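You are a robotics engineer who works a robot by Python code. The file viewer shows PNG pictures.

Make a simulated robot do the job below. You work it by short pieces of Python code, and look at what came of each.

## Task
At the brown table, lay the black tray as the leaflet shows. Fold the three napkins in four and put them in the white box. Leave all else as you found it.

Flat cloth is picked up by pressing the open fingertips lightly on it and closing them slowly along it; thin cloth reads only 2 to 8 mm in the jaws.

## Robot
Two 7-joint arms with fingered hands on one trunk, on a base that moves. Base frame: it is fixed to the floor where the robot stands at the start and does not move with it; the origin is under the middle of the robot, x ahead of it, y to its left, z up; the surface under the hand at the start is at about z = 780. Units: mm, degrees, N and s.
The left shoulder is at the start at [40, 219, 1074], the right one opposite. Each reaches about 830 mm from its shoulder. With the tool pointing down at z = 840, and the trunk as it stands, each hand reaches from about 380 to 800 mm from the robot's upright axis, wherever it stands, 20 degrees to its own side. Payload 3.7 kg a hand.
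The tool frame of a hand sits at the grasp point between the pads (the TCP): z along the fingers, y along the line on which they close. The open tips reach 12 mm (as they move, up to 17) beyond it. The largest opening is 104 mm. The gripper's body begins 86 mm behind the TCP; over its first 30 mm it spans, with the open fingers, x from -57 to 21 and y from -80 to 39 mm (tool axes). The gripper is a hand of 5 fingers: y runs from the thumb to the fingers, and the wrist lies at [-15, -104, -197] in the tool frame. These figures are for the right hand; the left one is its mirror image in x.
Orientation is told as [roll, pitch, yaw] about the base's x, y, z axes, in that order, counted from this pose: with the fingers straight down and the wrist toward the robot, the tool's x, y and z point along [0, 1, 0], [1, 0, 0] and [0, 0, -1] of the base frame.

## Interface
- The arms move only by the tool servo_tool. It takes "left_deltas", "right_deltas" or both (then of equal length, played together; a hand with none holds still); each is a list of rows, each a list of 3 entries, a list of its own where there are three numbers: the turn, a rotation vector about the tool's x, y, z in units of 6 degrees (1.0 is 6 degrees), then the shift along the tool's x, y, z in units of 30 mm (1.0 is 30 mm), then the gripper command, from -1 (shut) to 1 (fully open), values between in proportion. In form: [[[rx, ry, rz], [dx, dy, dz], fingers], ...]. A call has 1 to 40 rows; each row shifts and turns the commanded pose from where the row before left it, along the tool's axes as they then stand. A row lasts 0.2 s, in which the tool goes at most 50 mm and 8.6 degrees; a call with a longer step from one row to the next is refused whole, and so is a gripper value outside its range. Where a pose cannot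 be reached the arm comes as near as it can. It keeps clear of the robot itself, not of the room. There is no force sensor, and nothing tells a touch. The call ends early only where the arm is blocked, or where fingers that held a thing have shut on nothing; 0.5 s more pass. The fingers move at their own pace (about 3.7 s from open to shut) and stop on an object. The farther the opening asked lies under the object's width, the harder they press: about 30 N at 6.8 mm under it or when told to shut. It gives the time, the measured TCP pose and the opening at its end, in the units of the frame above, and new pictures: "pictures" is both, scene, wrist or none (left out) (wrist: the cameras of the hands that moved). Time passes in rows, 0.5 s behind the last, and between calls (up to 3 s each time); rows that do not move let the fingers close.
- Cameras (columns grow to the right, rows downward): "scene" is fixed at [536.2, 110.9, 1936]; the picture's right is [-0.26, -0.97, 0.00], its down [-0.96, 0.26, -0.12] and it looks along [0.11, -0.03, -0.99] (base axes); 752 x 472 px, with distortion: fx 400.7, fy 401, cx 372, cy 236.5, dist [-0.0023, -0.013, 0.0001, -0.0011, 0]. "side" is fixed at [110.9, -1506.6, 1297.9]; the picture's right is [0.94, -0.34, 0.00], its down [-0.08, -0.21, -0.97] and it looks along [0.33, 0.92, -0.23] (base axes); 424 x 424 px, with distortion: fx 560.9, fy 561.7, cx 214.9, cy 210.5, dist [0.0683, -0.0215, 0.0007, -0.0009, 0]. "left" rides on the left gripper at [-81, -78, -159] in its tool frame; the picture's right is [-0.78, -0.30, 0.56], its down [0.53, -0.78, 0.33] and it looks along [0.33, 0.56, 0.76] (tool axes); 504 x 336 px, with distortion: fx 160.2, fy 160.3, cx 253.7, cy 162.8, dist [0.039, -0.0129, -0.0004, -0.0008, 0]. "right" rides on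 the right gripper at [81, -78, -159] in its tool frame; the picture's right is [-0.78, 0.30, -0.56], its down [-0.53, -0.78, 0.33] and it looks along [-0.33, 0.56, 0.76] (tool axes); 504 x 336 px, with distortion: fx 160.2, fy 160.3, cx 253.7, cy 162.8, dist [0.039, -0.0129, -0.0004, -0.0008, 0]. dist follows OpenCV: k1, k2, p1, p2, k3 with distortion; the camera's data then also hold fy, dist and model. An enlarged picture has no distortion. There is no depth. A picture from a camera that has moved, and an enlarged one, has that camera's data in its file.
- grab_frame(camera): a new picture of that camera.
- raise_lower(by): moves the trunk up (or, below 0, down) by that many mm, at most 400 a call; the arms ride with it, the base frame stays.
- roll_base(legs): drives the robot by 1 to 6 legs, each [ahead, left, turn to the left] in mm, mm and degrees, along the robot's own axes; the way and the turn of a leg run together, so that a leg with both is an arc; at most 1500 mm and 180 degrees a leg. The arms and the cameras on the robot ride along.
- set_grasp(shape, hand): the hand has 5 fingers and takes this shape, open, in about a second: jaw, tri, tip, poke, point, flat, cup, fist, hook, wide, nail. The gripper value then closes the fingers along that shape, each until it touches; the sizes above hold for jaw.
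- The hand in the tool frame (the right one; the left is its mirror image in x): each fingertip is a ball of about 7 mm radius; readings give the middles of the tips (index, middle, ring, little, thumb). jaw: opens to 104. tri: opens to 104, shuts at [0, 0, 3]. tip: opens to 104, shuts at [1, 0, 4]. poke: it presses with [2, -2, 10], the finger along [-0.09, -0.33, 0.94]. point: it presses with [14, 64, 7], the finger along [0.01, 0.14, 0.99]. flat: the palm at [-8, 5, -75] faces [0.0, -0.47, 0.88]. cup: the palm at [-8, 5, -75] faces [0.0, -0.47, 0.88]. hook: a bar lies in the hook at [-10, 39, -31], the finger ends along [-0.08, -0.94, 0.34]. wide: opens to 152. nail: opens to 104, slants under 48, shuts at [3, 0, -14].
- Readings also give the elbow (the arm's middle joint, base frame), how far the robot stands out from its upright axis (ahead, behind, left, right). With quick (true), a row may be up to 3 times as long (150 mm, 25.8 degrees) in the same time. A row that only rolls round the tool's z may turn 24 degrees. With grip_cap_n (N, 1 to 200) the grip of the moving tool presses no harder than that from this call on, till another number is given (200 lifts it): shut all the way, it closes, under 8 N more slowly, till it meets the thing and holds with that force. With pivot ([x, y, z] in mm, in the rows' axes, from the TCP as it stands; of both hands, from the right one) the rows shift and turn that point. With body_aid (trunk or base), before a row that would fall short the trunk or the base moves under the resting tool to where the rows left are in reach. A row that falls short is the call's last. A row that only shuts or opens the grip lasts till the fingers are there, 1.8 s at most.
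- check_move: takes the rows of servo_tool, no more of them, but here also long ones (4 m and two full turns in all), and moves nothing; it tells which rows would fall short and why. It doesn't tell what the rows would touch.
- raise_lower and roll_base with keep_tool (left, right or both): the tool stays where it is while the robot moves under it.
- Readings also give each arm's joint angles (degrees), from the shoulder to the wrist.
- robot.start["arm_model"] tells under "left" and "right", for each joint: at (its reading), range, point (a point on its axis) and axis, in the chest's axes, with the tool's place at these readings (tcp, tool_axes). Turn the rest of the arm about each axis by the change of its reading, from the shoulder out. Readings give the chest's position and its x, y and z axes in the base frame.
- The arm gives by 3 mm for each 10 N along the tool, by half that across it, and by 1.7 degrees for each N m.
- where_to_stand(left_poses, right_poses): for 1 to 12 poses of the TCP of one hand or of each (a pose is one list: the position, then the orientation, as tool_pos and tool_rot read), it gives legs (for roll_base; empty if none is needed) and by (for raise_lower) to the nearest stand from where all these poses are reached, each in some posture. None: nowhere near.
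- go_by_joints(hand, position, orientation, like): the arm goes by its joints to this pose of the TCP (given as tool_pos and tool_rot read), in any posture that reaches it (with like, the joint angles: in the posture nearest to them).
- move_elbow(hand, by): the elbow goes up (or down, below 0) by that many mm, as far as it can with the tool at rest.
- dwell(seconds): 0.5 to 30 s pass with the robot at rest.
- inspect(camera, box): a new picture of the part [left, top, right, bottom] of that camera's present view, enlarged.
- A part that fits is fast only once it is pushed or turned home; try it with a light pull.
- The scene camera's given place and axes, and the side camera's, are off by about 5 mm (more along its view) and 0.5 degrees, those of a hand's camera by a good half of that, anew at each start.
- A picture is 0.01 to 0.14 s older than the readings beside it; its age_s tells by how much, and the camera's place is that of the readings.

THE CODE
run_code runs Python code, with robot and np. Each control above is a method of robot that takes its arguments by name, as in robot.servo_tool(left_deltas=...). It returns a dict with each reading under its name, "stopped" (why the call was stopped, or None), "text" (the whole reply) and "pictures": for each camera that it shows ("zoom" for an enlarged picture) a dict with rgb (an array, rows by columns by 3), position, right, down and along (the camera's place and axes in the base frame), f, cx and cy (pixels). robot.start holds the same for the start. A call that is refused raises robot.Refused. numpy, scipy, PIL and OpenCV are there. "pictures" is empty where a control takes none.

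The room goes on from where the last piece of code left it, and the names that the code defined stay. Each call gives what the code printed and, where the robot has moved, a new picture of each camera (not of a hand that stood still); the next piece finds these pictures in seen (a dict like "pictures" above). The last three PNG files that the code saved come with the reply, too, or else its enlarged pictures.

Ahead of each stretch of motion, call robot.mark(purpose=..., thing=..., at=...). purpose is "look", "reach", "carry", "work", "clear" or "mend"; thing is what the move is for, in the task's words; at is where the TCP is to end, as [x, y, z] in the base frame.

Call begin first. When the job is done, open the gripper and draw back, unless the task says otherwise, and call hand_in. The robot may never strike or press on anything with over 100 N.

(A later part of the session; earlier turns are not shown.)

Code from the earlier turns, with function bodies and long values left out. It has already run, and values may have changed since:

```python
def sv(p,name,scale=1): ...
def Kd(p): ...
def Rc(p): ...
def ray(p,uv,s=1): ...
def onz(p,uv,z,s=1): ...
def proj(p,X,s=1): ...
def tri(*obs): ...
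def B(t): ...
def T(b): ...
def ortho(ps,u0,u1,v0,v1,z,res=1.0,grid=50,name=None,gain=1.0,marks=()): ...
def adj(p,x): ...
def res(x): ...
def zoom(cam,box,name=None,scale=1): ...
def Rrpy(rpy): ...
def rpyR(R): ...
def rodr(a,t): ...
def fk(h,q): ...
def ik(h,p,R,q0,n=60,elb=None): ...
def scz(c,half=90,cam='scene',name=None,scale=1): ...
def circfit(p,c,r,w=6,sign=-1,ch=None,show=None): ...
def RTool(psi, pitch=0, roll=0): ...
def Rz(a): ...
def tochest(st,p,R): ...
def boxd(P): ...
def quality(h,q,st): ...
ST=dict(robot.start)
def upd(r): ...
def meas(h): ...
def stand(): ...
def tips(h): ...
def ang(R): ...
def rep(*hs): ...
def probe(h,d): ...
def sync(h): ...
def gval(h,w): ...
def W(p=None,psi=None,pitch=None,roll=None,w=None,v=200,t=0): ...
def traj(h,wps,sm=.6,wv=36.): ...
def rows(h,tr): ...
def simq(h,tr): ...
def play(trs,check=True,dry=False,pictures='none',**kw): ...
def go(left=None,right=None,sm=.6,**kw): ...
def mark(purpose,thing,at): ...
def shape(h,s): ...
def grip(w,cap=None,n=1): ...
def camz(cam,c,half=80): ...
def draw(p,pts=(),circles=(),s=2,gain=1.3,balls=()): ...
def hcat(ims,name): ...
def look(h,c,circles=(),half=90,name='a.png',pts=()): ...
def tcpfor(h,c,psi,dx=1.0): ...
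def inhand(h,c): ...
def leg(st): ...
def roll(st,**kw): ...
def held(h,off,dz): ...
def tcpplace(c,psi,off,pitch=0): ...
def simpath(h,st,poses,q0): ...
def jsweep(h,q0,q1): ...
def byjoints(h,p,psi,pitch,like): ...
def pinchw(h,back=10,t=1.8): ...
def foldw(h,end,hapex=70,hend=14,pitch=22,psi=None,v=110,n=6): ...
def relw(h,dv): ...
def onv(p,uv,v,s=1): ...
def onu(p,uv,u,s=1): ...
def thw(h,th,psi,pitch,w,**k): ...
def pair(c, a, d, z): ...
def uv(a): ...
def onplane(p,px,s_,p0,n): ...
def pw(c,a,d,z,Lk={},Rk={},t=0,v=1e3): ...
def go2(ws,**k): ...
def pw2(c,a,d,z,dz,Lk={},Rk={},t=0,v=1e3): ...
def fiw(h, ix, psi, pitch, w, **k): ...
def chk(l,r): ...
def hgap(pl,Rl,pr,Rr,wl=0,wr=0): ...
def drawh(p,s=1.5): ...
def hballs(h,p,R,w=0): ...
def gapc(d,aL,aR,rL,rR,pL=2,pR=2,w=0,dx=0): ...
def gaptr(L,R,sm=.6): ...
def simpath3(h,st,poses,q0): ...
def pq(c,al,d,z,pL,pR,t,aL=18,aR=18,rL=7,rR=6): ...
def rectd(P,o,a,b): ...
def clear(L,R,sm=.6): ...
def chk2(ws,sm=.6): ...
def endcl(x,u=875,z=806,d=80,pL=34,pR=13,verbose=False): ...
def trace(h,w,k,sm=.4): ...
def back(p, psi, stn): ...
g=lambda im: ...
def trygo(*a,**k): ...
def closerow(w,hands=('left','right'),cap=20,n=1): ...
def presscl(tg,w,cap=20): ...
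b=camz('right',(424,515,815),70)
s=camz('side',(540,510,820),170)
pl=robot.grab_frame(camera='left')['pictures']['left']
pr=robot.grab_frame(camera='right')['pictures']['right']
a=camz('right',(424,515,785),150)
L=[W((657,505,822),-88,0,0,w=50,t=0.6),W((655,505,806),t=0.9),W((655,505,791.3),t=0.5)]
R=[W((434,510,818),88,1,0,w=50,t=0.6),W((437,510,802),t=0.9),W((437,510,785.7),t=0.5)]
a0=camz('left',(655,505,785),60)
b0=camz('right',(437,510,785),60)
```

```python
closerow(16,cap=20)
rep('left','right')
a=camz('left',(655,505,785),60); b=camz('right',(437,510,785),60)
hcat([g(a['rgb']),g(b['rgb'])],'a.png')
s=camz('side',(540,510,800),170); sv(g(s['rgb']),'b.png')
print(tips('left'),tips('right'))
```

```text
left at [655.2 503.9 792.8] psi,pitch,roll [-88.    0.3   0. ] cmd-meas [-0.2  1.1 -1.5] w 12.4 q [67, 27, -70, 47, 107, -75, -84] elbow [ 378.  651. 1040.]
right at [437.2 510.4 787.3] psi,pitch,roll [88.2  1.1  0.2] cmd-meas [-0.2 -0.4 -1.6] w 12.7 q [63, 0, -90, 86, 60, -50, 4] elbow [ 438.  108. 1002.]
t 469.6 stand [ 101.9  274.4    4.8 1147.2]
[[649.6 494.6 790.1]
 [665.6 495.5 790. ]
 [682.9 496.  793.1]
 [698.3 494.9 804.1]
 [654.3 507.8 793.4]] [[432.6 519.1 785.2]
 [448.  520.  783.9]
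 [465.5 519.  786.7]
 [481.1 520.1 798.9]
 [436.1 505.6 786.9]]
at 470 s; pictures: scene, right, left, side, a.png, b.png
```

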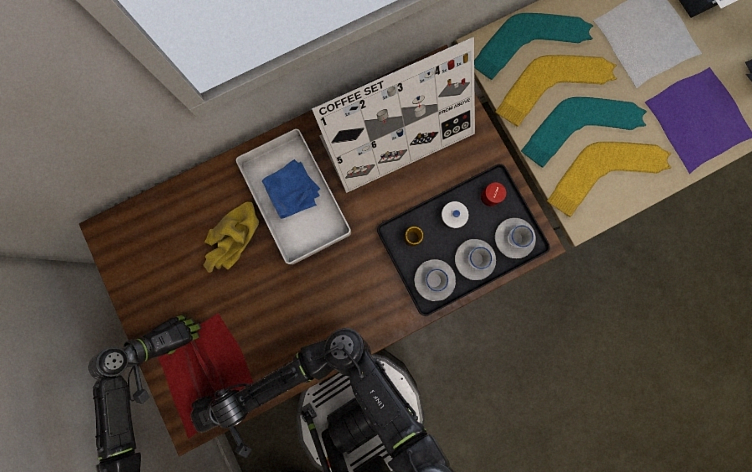

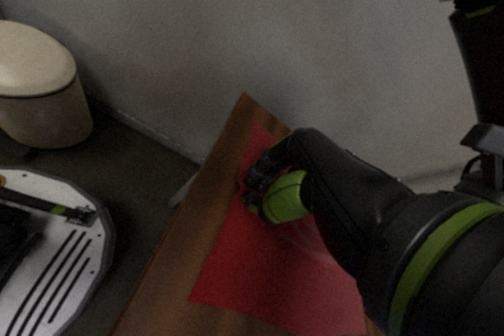

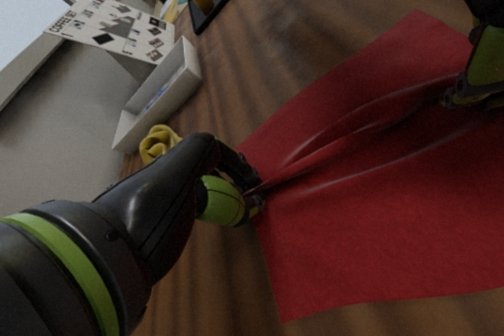

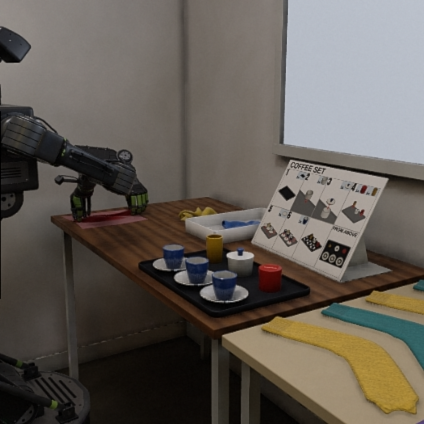

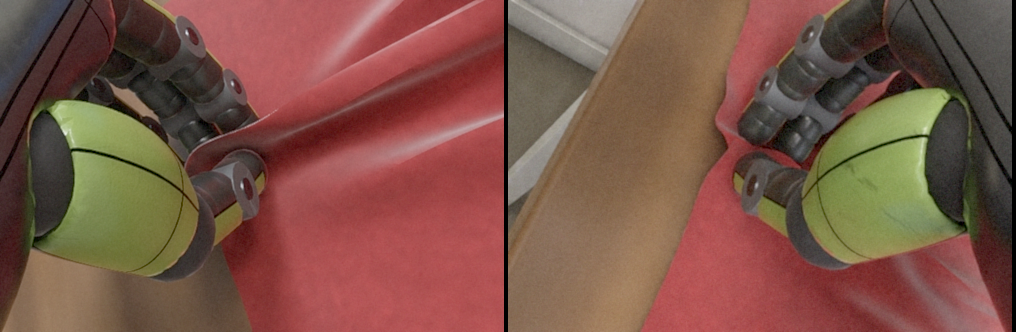

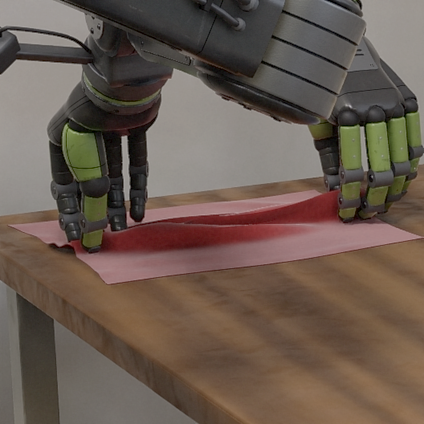

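```python
b=camz('right',(437,510,788),35); s=camz('side',(437,510,795),60); l=camz('left',(450,510,790),80)
sv(g(b['rgb']),'a.png'); hcat([g(s['rgb']),g(l['rgb'])],'b.png')
pl=robot.grab_frame(camera='left')['pictures']['left']; pr=robot.grab_frame(camera='right')['pictures']['right']
o1=ortho(pl,370,720,340,690,782,0.6,gain=1.5); o2=ortho(pr,370,720,340,690,782,0.6,gain=1.5)
hcat([o1,o2],'c.png')
```

```text
at 470 s; pictures: a.png, b.png, c.png
```

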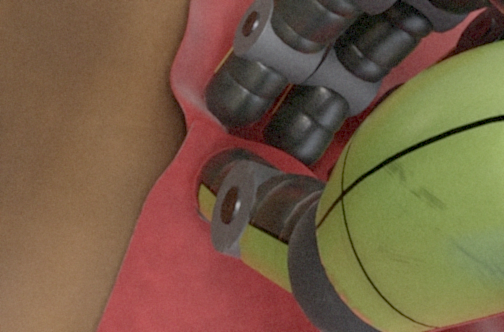

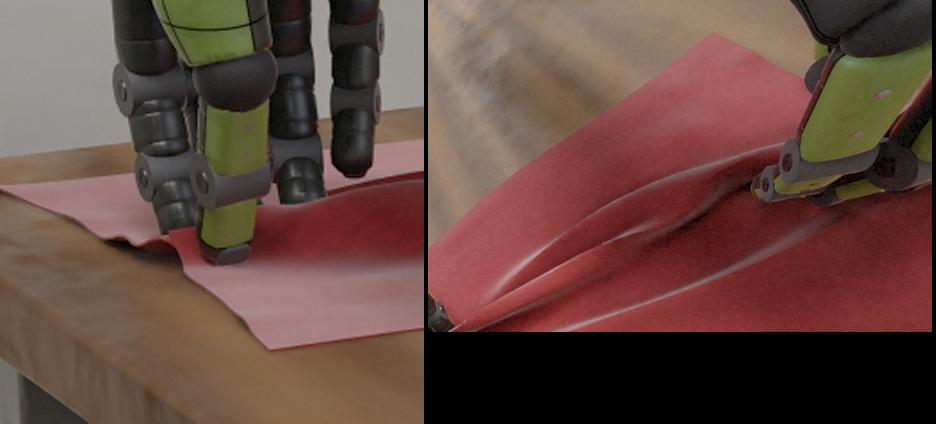

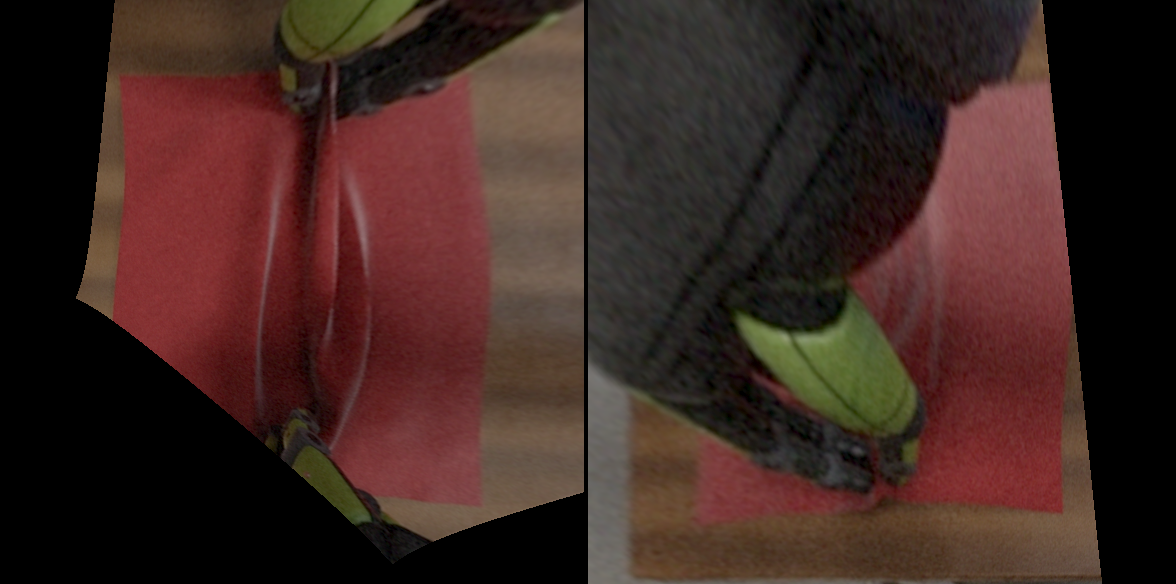

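```python
presscl({'left':((655,505,790.5),-88,0,0),'right':((437,510,784.7),88,2.5,0)},0,cap=14)
rep('left','right')
a=camz('left',(655,505,785),40); b=camz('right',(437,510,785),40)
hcat([g(a['rgb']),g(b['rgb'])],'a.png')
s=camz('side',(437,510,795),60); sv(g(s['rgb']),'b.png')
print(ST['left_fingertips'],ST['right_fingertips'])
```

```text
left at [655.6 503.4 793.5] psi,pitch,roll [-88.    0.4   0. ] cmd-meas [-0.6  1.6 -3. ] w 4.1 q [67, 27, -70, 46, 107, -75, -84] elbow [ 379.  650. 1040.]
right at [437.5 510.1 787.8] psi,pitch,roll [88.2  2.4  0.3] cmd-meas [-0.5 -0.1 -3.1] w 6.2 q [62, 1, -90, 86, 60, -49, 4] elbow [437. 103. 999.]
t 471.5 stand [ 101.9  274.3    4.8 1147.1]
[[-6.1, 7.2, 2.8], [10.9, 5.3, 2.3], [26.7, 3.3, 0.3], [41.8, 5.7, -11.5], [0.4, -4.8, 1.0]] [[5.9, 7.4, 3.0], [-11.1, 7.9, 4.0], [-27.9, 4.9, 1.4], [-43.2, 5.5, -11.9], [1.0, -6.0, 1.1]]
at 472 s; pictures: scene, right, left, side, a.png, b.png
```

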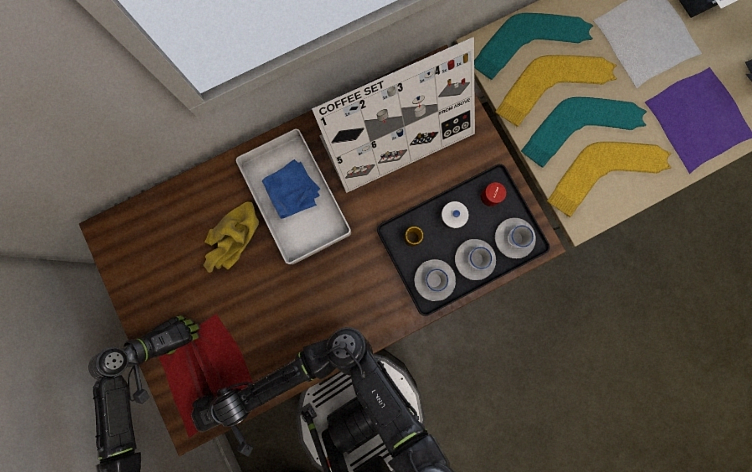

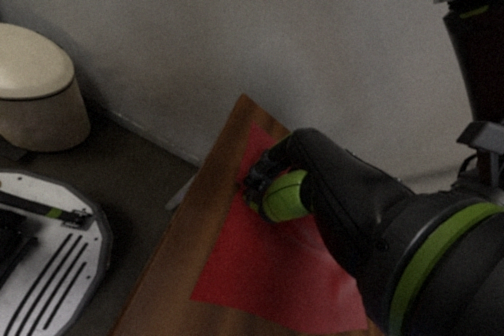

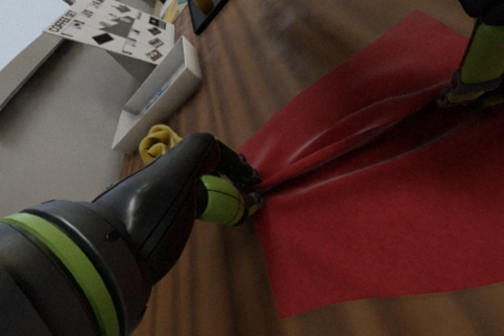

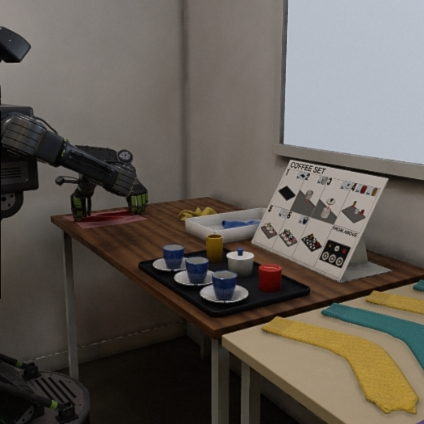

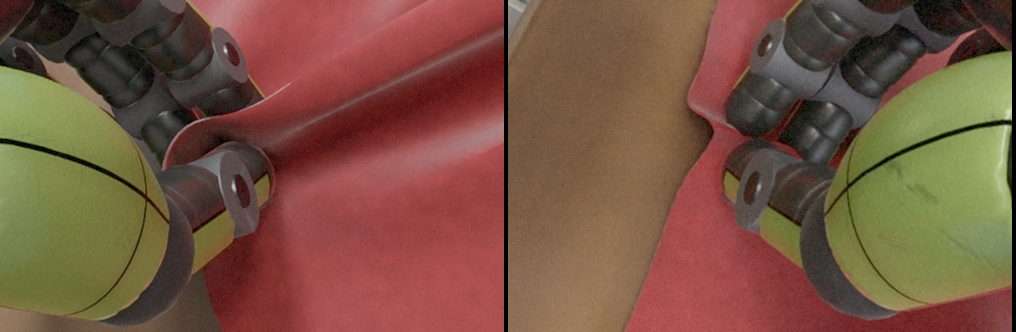

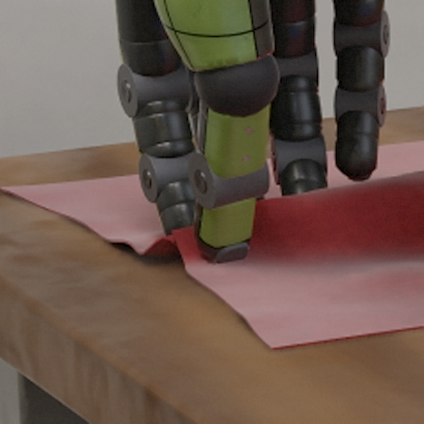

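```python
mark('work','red napkin',(655,505,925))
trygo(left=[W((654.5,505,815),t=0.7),W((654.5,505,925),t=1.5)],right=[W((437.5,510,808),88,1,0,t=0.7),W((437.5,510,918),88,0,0,t=1.5)],sm=.6)
rep('left','right')
s=camz('side',(545,510,860),170); sv(g(s['rgb']),'a.png')
a=camz('left',(545,505,850),170); b=camz('right',(500,510,850),170)
hcat([g(a['rgb']),g(b['rgb'])],'b.png')
```

```text
left at [654.4 504.5 925.4] psi,pitch,roll [-88.    0.3   0. ] cmd-meas [ 0.1  0.5 -0.4] w 2.4 q [78, 33, -70, 58, 110, -83, -71] elbow [ 379.  677. 1100.]
right at [437.4 509.9 918.7] psi,pitch,roll [88.  -0.1 -0.1] cmd-meas [ 0.1  0.1 -0.7] w 3.0 q [76, -1, -82, 94, 70, -63, 10] elbow [ 464.  114. 1075.]
t 474.8 stand [ 101.9  274.3    4.8 1147.6]
at 476 s; pictures: scene, right, left, side, a.png, b.png
```

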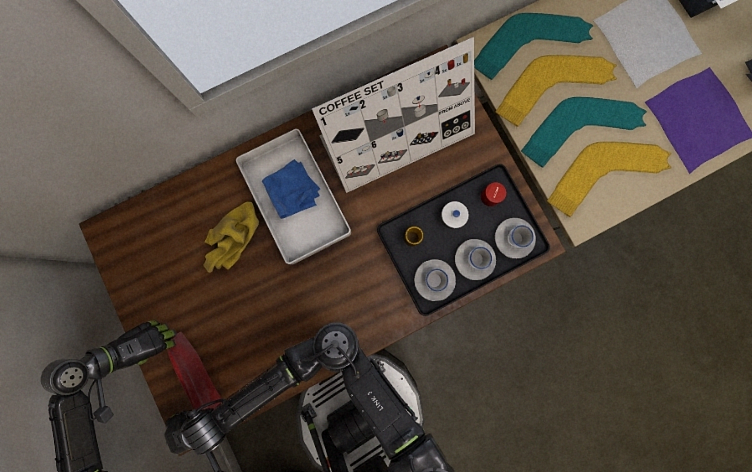

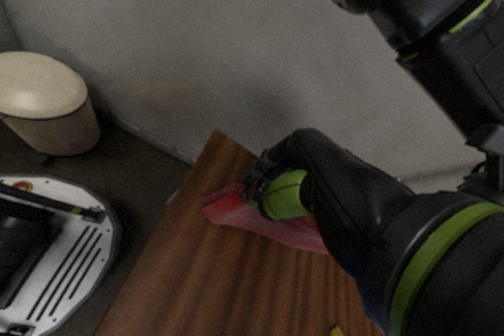

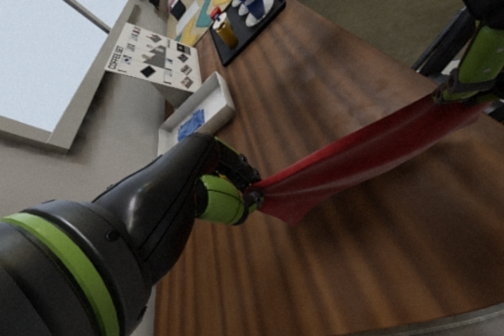

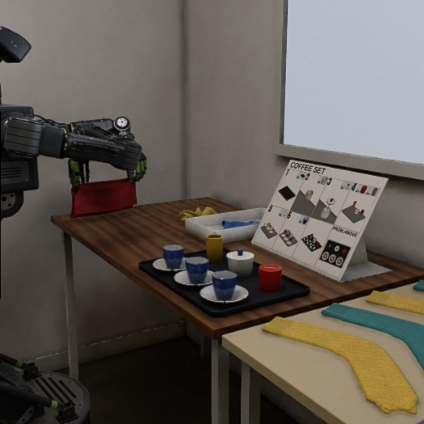

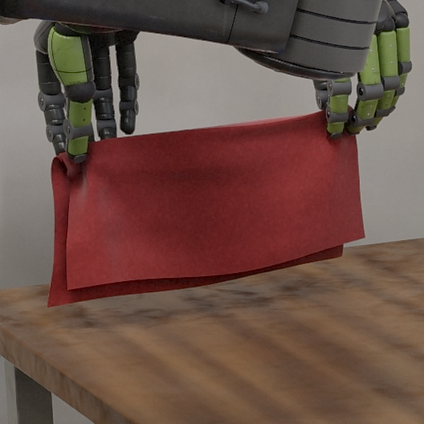

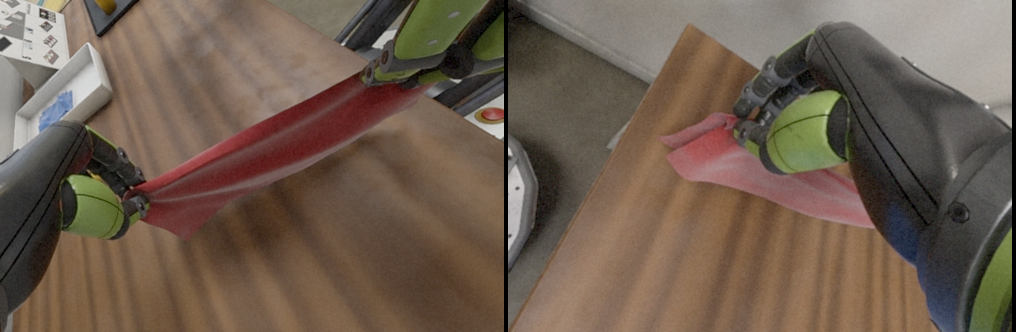

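```python
print(s['rgb'].shape)
def onv(p,px,v,sc=1.0):
    d=(px[0]/sc-p['cx'])/p['f']*np.array(p['right'])+(px[1]/sc-p['cy'])/p['f']*np.array(p['down'])+np.array(p['along'])
    o=T(np.array(p['position'])); e=T(np.array(p['position'])+d)-o
    return o+e*(v-o[1])/e[1]
for n,px,v in (('back near',(48,307),525),('back far',(342,257),520),('front near',(68,290),500),('front far',(364,238),495),('front mid',(200,277),495),('back mid',(200,285),520),('R thumb tip',(80,163),505),('L tip',(335,138),498)):
    print(n,onv(s,px,v).round())
```

```text
(424, 424, 3)
back near [413. 525. 795.]
back far [661. 520. 807.]
front near [422. 500. 813.]
front far [670. 495. 827.]
front mid [528. 495. 812.]
back mid [537. 520. 799.]
R thumb tip [439. 505. 911.]
L tip [648. 498. 912.]
at 476 s; pictures: none, as the robot has not moved
```

```python
path=[(495,909,0,0.5),(330,871,6,2.0),(288,848,12,0.7),(246,800,18,1.0)]
L=[W((654.5,v-2,z+3),-88,-p,0,t=t) for v,z,p,t in path]
R=[W((437.5,v+2,z-4),88,p,0,t=t) for v,z,p,t in path]
print(gaptr(L,R),clear(L,R)); go(left=L,right=R,dry=True)
```

```text
('gap', 95.1, (0, 61), 'row', 0, 'of', 24) {'l:boxL': 20, 'l:boxN': 20}
left 24 rows; sim (array([ 75., -10., -86.,  31.,  93., -70., -55.]), array([  12.5,   85.1, 1072.5]), np.float64(0.3))
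right 24 rows; sim (array([ 52.,  54., -85., 118.,  89., -28., -39.]), array([  21. ,   98.5, 1024.2]), np.float64(0.2))
every row is in reach
left
at 479 s; pictures: scene, side
```

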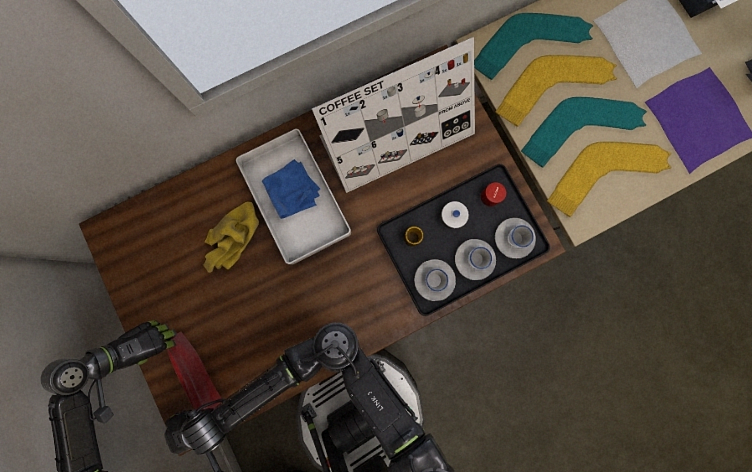

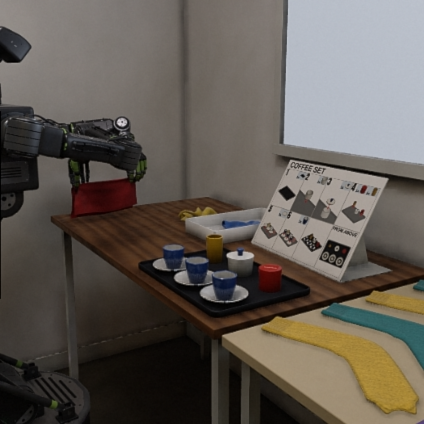

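```python
path=[(496,909,0,0.5,0),(338,871,6,2.0,-7),(297,848,11,0.7,-9),(256,799,16,1.0,-10)]
L=[W((654.5+du,v-2,z+3),-88,-p*.8,0,t=t) for v,z,p,t,du in path]
R=[W((437.5+du,v+2,z-4),88,p,0,t=t) for v,z,p,t,du in path]
print(gaptr(L,R),clear(L,R))
mark('work','red napkin',(644.5,254,802))
trygo(left=L,right=R)
rep('left','right')
s=camz('side',(535,320,800),190); sv(g(s['rgb']),'a.png')
pl=robot.grab_frame(camera='left')['pictures']['left']; pr=robot.grab_frame(camera='right')['pictures']['right']
ortho(pl,370,720,150,500,784,0.5,gain=1.5,name='b.png'); ortho(pr,370,720,150,500,784,0.5,gain=1.5,name='c.png')
```

```text
('gap', 95.1, (0, 61), 'row', 0, 'of', 24) {'l:boxL': 36, 'l:boxN': 37}
left at [644.7 253.2 803. ] psi,pitch,roll [-88.  -12.6   0.1] cmd-meas [-0.2  0.8 -1. ] w 2.4 q [74, -2, -84, 45, 93, -67, -51] elbow [ 427.  493. 1061.]
right at [428.4 257.7 795.3] psi,pitch,roll [87.9 15.8  0.1] cmd-meas [-0.9  0.3 -0.3] w 3.0 q [52, 54, -86, 121, 80, -29, -28] elbow [ 343. -166. 1023.]
t 485.2 stand [ 101.9  274.3    4.8 1147.1]
at 486 s; pictures: scene, right, left, side, a.png, b.png, c.png
```

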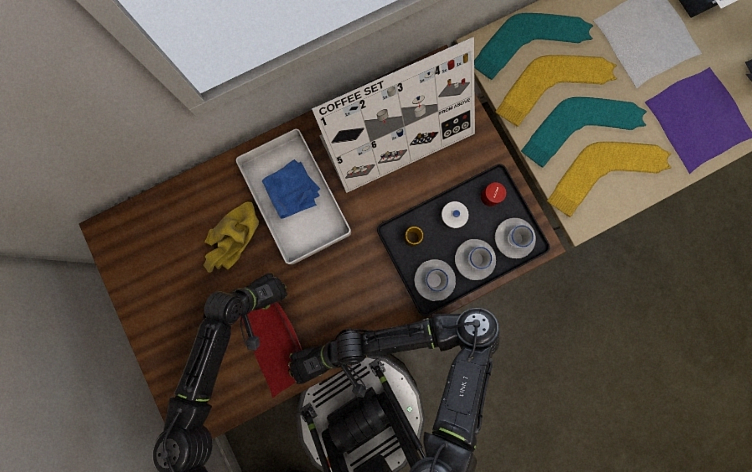

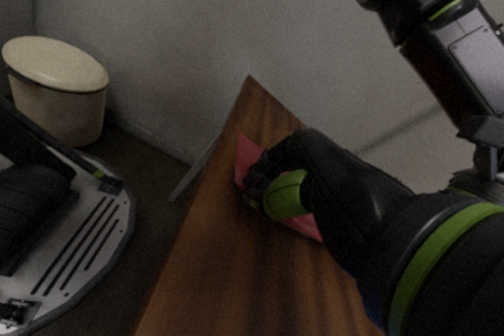

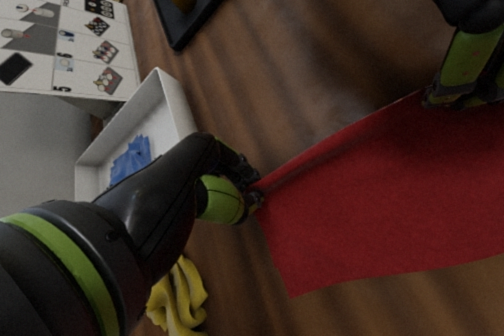

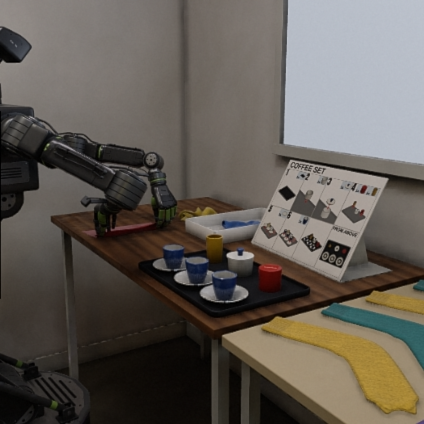

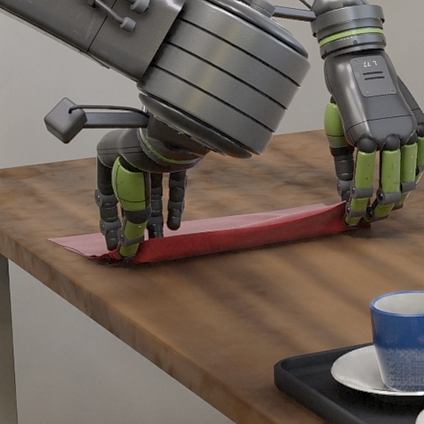

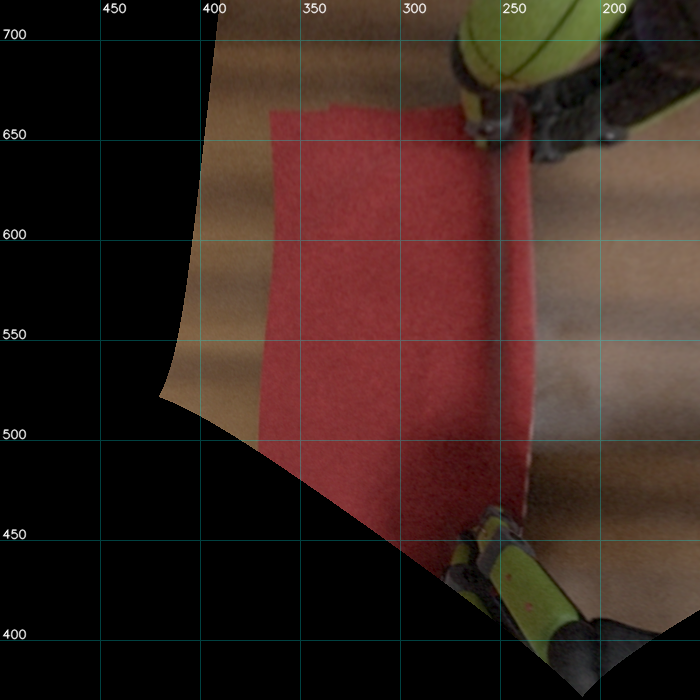

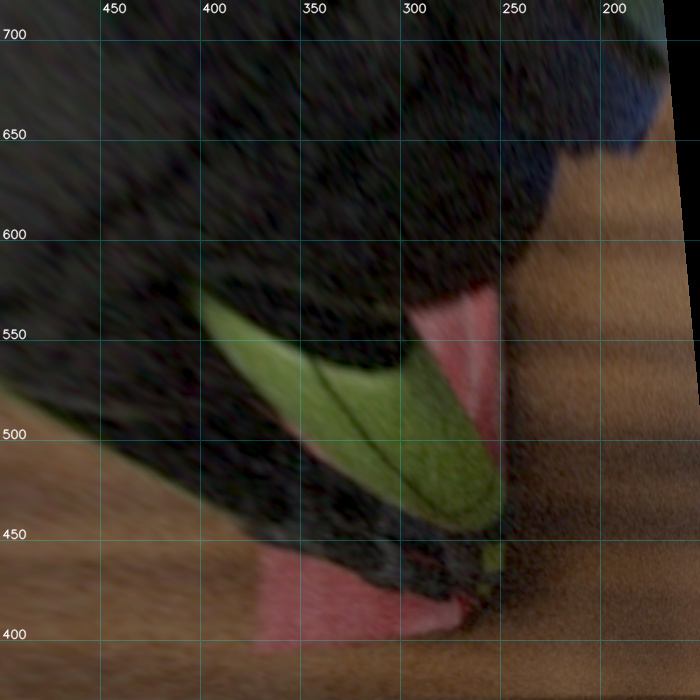

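```python
L=[W((644.5,250,802),w=20,t=0.8),W((644.5,232,811),t=0.5),W((635,228,850),-84,-6,0,w=30,t=0.6)]
R=[W((427.5,254,795),w=20,t=0.8),W((427.5,236,804),t=0.5),W((430,222,848),80,8,0,w=30,t=0.6)]
print(gaptr(L,R,.4),clear(L,R,.4))
mark('clear','red napkin',(635,228,850))
trygo(left=L,right=R,sm=.4)
rep('left','right')
s=camz('side',(535,300,800),190); sv(g(s['rgb']),'a.png')
pl=robot.grab_frame(camera='left')['pictures']['left']; pr=robot.grab_frame(camera='right')['pictures']['right']
ortho(pl,370,720,150,500,784,0.5,gain=1.5,name='b.png'); sc=scz((535,300,784),200); ortho(sc,370,720,150,500,784,0.5,gain=1.5,name='c.png')
```

```text
('gap', 89.4, (0, 61), 'row', 11, 'of', 12) {'l:boxL': 15, 'l:boxN': 16}
left at [635.  227.4 850.4] psi,pitch,roll [-84.   -6.1   0.1] cmd-meas [-0.   0.6 -0.4] w 29.4 q [76, 2, -82, 56, 94, -64, -41] elbow [ 429.  518. 1074.]
right at [431.  221.7 848. ] psi,pitch,roll [80.1  8.2  0.1] cmd-meas [-1.   0.3  0. ] w 30.0 q [59, 60, -83, 131, 70, -41, -6] elbow [ 335. -188. 1060.]
t 489.3 stand [ 101.9  274.3    4.8 1147.1]
at 489 s; pictures: scene, right, left, side, a.png, b.png, c.png
```

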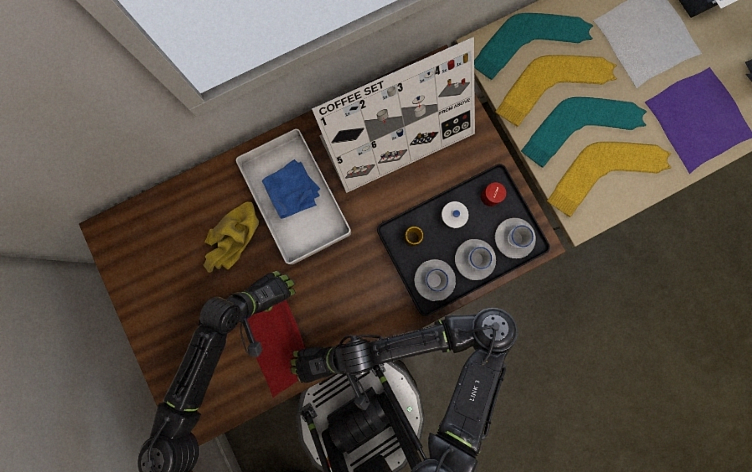

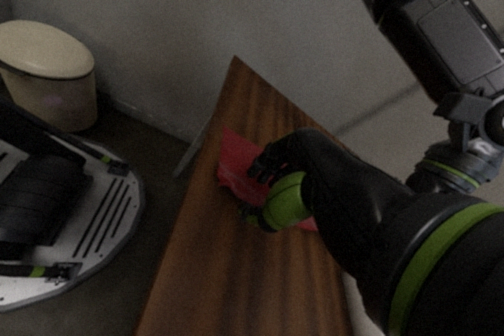

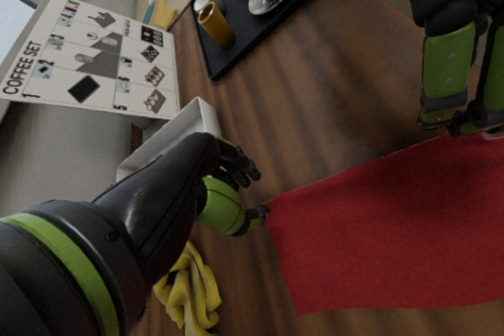

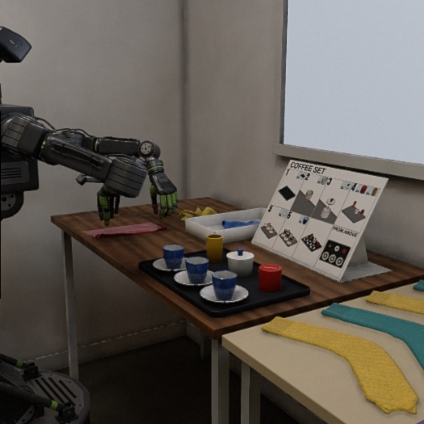

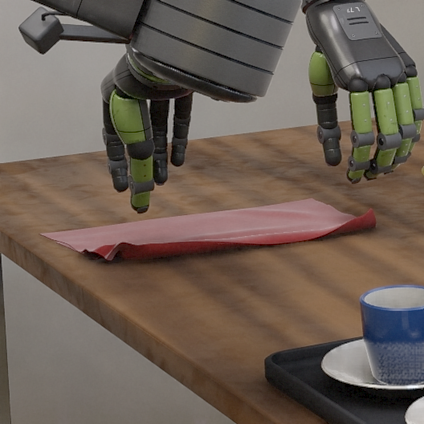

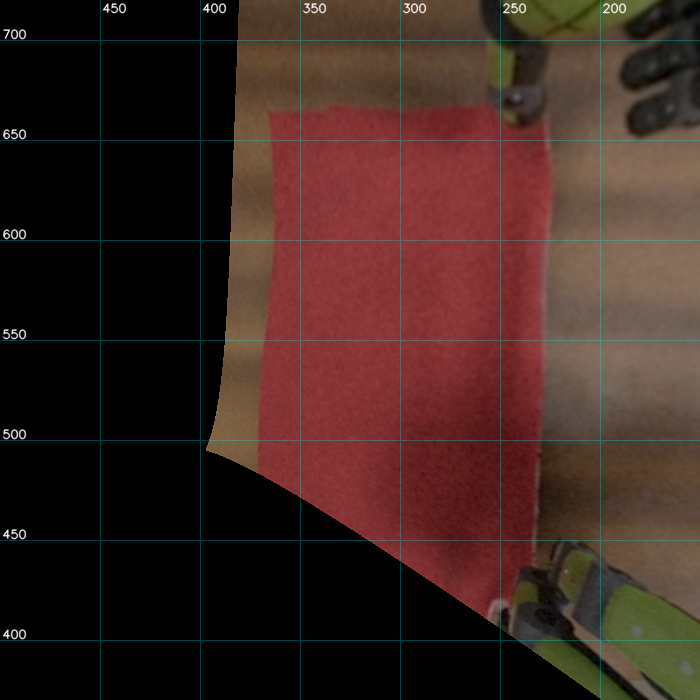

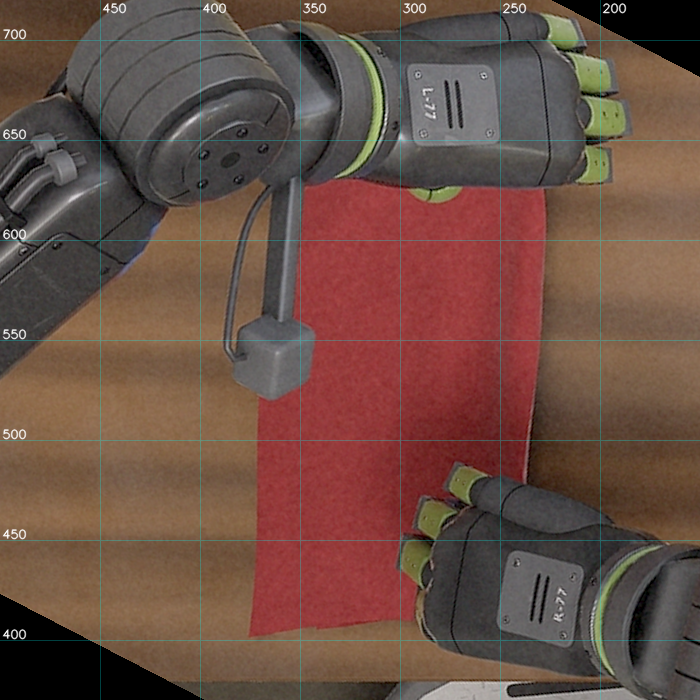

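```python
for d in (72,76):
  for aL in (12,18):
    for (aR,rR,pR) in ((15,22,0),(20,12,-18),(24,8,-22),(18,14,-20),(24,12,-20),(15,10,-25),(20,18,-12)):
        print(d,aL,(aR,rR,pR),gapc(d,aL,aR,0,rR,0,pR,w=0), hgap((0,d/2,0),RTool(-aL,0,0),(0,-d/2,10),RTool(aR,pR,rR),50,0))
print(gapc(72,24,25,5,5,9,-11),gapc(72,22,22,6,6,10,-14),gapc(72,20,20,7,7,10,-16),gapc(72,18,18,8,8,12,-16))
```

```text
72 12 (15, 22, 0) (np.float64(-12.0), (0, 0)) (np.float64(-4.3), (0, 0))
72 12 (20, 12, -18) (np.float64(22.7), (13, 13)) (np.float64(17.9), (15, 15))
72 12 (24, 8, -22) (np.float64(14.1), (77, 0)) (np.float64(11.3), (15, 15))
72 12 (18, 14, -20) (np.float64(25.4), (13, 13)) (np.float64(19.8), (13, 13))
72 12 (24, 12, -20) (np.float64(20.1), (13, 15)) (np.float64(14.7), (15, 15))
72 12 (15, 10, -25) (np.float64(25.5), (13, 15)) (np.float64(19.1), (13, 13))
72 12 (20, 18, -12) (np.float64(18.9), (0, 0)) (np.float64(22.6), (13, 13))
72 18 (15, 22, 0) (np.float64(-2.3), (0, 0)) (np.float64(3.7), (0, 0))
72 18 (20, 12, -18) (np.float64(20.4), (13, 13)) (np.float64(13.0), (13, 13))
72 18 (24, 8, -22) (np.float64(14.6), (13, 15)) (np.float64(7.3), (15, 15))
72 18 (18, 14, -20) (np.float64(23.2), (13, 13)) (np.float64(14.8), (13, 13))
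72 18 (24, 12, -20) (np.float64(18.0), (13, 13)) (np.float64(10.3), (13, 13))
72 18 (15, 10, -25) (np.float64(23.6), (13, 15)) (np.float64(14.1), (13, 13))
72 18 (20, 18, -12) (np.float64(23.5), (13, 13)) (np.float64(17.6), (13, 13))
76 12 (15, 22, 0) (np.float64(-9.9), (0, 0)) (np.float64(-2.6), (0, 0))
76 12 (20, 12, -18) (np.float64(26.5), (13, 13)) (np.float64(21.9), (15, 15))
76 12 (24, 8, -22) (np.float64(17.1), (77, 0)) (np.float64(15.3), (15, 15))
76 12 (18, 14, -20) (np.float64(29.2), (13, 13)) (np.float64(23.7), (13, 13))
76 12 (24, 12, -20) (np.float64(24.0), (13, 15)) (np.float64(18.7), (15, 15))
76 12 (15, 10, -25) (np.float64(28.1), (77, 0)) (np.float64(23.0), (13, 13))
76 12 (20, 18, -12) (np.float64(18.7), (0, 0)) (np.float64(24.6), (0, 0))
76 18 (15, 22, 0) (np.float64(0.4), (0, 0)) (np.float64(6.1), (0, 0))
76 18 (20, 12, -18) (np.float64(24.2), (13, 13)) (np.float64(16.9), (13, 13))
76 18 (24, 8, -22) (np.float64(18.4), (13, 15)) (np.float64(11.2), (15, 15))
76 18 (18, 14, -20) (np.float64(26.9), (13, 13)) (np.float64(18.7), (13, 13))
76 18 (24, 12, -20) (np.float64(21.8), (13, 13)) (np.float64(14.2), (13, 13))
76 18 (15, 10, -25) (np.float64(27.3), (13, 15)) (np.float64(18.1), (13, 13))
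76 18 (20, 18, -12) (np.float64(24.8), (0, 0)) (np.float64(21.5), (13, 13))
(np.float64(16.3), (13, 15)) (np.float64(20.3), (13, 15)) (np.float64(23.5), (13, 15)) (np.float64(27.6), (13, 15))
at 489 s; pictures: none, as the robot has not moved
```

```python
L=[W((600,330,858),-50,0,0,w=40,t=1.1),W((533,425,850),-14,0,0,w=46,t=1.2)]
R=[W((450,222,848),58,4,0,w=40,t=0.8),W((522,248,822),14,1.5,0,w=46,t=1.3),W((528,250,803),10,1.5,0,t=0.5),W((528,250,786.7),t=0.6)]
print(gaptr(L,R,.5),clear(L,R,.5)); go(left=L,right=R,sm=.5,dry=True)
```

```text
('gap', 24.0, (0, 0), 'row', 12, 'of', 19) {}
left 19 rows; sim (array([ 68.,  48., -85., 122.,  39., -68.,  63.]), array([  21.8,  106. , 1064.8]), np.float64(0.2))
right 19 rows; sim (array([ 46.,  31., -76., 118.,  16., -86.,  73.]), array([  9.4, 113.1, 956.9]), np.float64(0.2))
every row is in reach
left
at 489 s; pictures: scene, side
```

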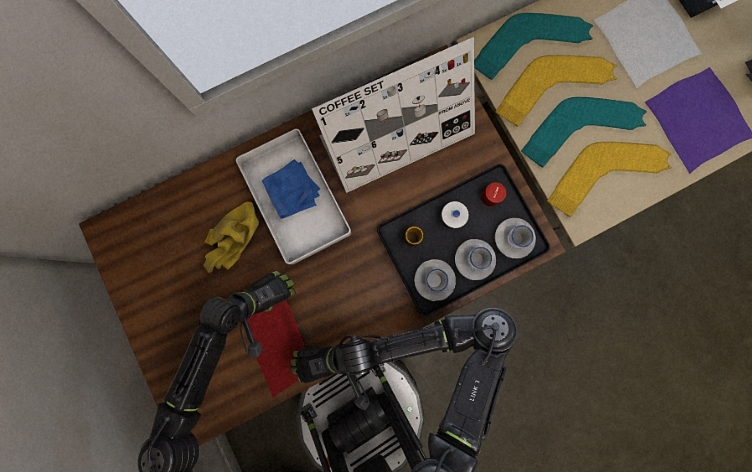

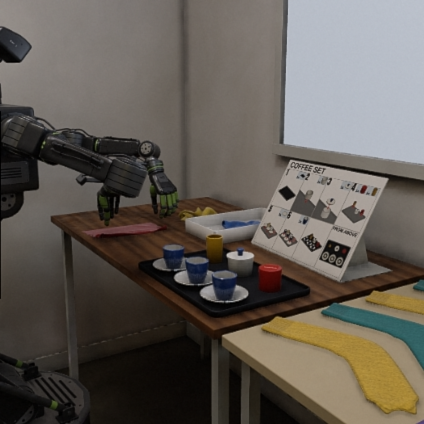

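```python
st=stand()
for o in simpath3('right',st,[(431,222,848,80,8,0),(528,250,787,10,1.5,0),(528,250,798,15,-23,12),(528,250,921,18,-16,8)],ST['right_joint angles']): print('  ',o)
for o in simpath3('left',st,[(635,228,850,-84,-6,0),(533,425,850,-14,0,0),(528,322,792,-12,0,0),(528,322,928,-18,12,-8)],ST['left_joint angles']): print('  ',o)
```

```text
([59, 59, -83, 131, 69, -41, -5], [13, 115], [338, -189, 1057], 0.0)
   ([44, 31, -73, 118, 15, -87, 71], [26, 138], [370, -71, 947], 0.2)
   ([49, 30, -62, 104, 52, -84, 57], [31, 140], [389, -68, 968], 0.0)
   ([61, 30, -58, 114, 57, -98, 60], [17, 146], [423, -64, 1019], 0.0)
   ([76, 3, -82, 56, 94, -64, -41], [26, 104], [430, 516, 1073], 0.0)
   ([70, 48, -88, 122, 39, -67, 64], [22, 173], [317, 733, 1071], 0.2)
   ([63, 28, -91, 113, 27, -75, 75], [31, 137], [369, 644, 1016], 0.0)
   ([71, 38, -82, 129, 34, -70, 73], [15, 158], [356, 694, 1068], 0.0)
at 489 s; pictures: none, as the robot has not moved
```

```python
mark('reach','red napkin',(528,250,787))
trygo(left=L,right=R,sm=.5,grip_cap_n=20)
rep('left','right')
b=camz('right',(528,250,785),70); a=camz('left',(528,280,785),110)
hcat([g(a['rgb']),g(b['rgb'])],'a.png')
pl=robot.grab_frame(camera='left')['pictures']['left']; pr=robot.grab_frame(camera='right')['pictures']['right']
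ortho(pl,370,720,150,500,784,0.5,gain=1.5,name='b.png',marks=[x[:2] for x in tips('right')]); ortho(pr,370,720,150,500,784,0.5,gain=1.5,name='c.png',marks=[x[:2] for x in tips('right')])
print(tips('right'))
```

```text
left at [533.  424.2 850.5] psi,pitch,roll [-14.3   0.1  -0.2] cmd-meas [ 0.   0.8 -0.5] w 44.8 q [68, 47, -85, 122, 39, -69, 62] elbow [ 316.  734. 1062.]
right at [529.5 251.5 790.9] psi,pitch,roll [9.9 1.1 0.1] cmd-meas [-1.5 -1.5 -4.2] w 45.6 q [46, 32, -75, 118, 17, -86, 73] elbow [377. -71. 959.]
t 494.2 stand [ 101.9  274.3    4.8 1147.4]
[[556.5 263.2 787.2]
 [560.6 245.9 787.3]
 [563.8 229.6 790.4]
 [568.5 213.9 803.9]
 [499.1 245.4 787.4]]
at 494 s; pictures: scene, right, left, side, a.png, b.png, c.png
```

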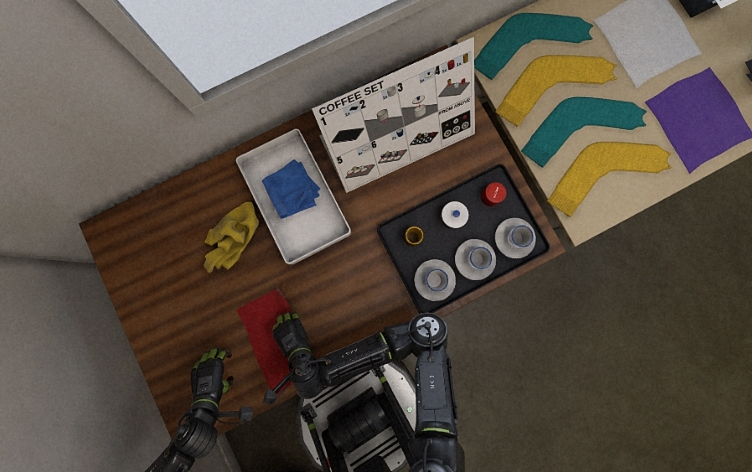

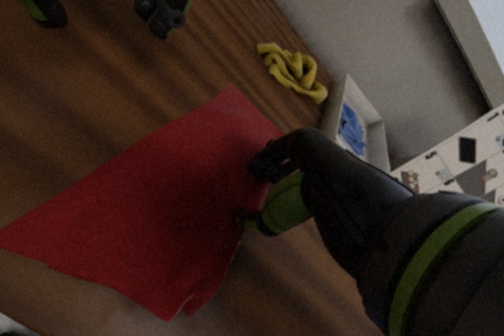

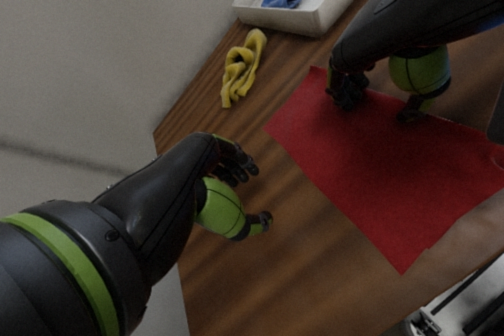

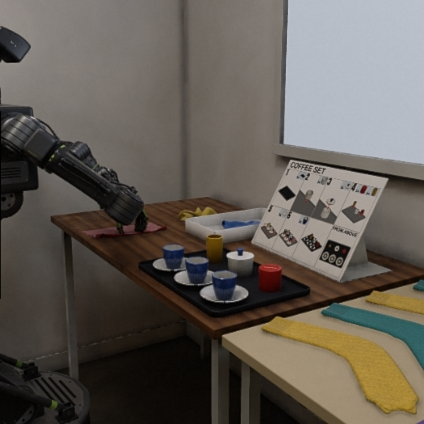

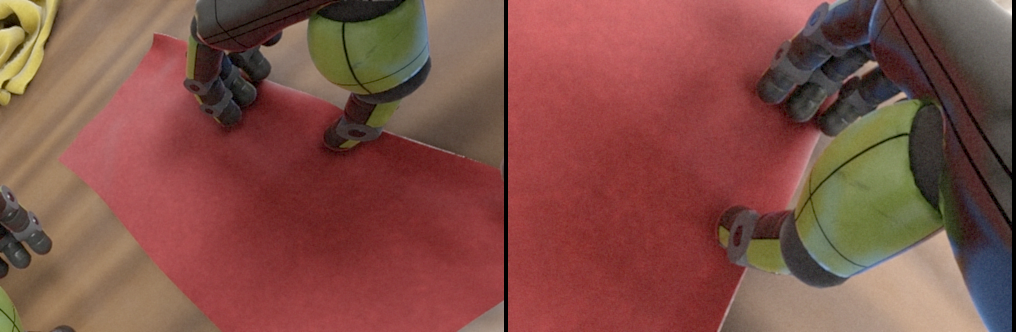

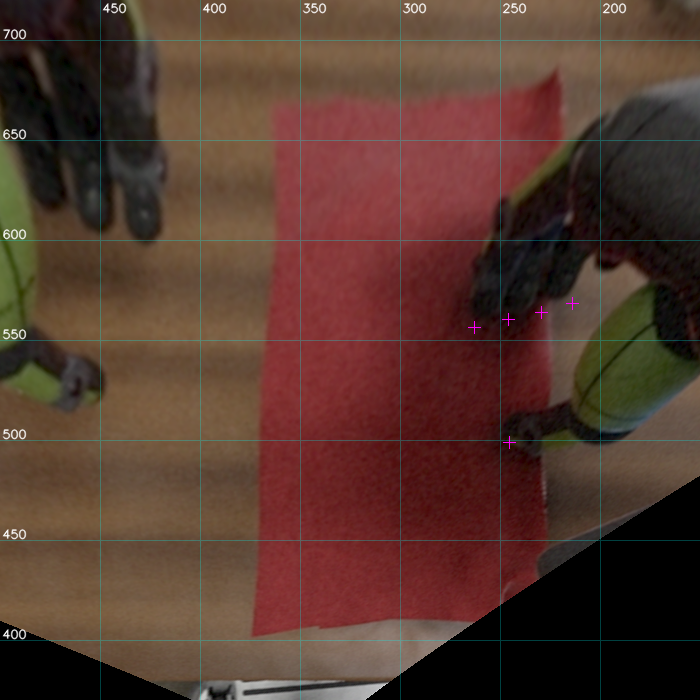

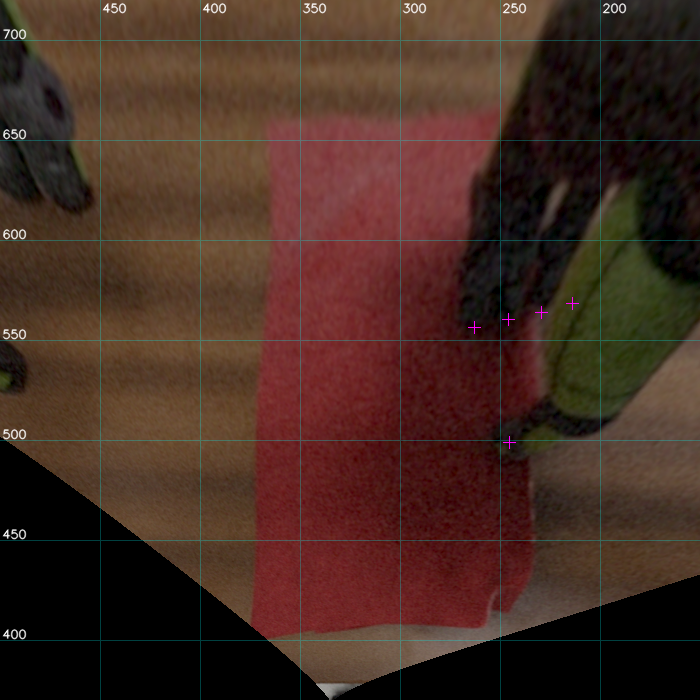

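```python
closerow(0,hands=('right',),cap=16)
rep('right')
b=camz('right',(528,250,785),70); a=camz('left',(528,280,785),110)
hcat([g(a['rgb']),g(b['rgb'])],'a.png')
pl=robot.grab_frame(camera='left')['pictures']['left']; pr=robot.grab_frame(camera='right')['pictures']['right']
ortho(pl,370,720,150,500,784,0.5,gain=1.5,name='b.png',marks=[x[:2] for x in tips('right')])
s=camz('side',(535,280,800),170); sv(g(s['rgb']),'c.png')
```

```text
right at [528.3 252.2 790.9] psi,pitch,roll [9.9 1.3 0.1] cmd-meas [-0.3 -2.2 -4.2] w 0.0 q [46, 32, -75, 119, 16, -86, 73] elbow [377. -70. 958.]
t 496.5 stand [ 101.9  274.4    4.8 1147.4]
at 497 s; pictures: scene, right, side, a.png, b.png, c.png
```

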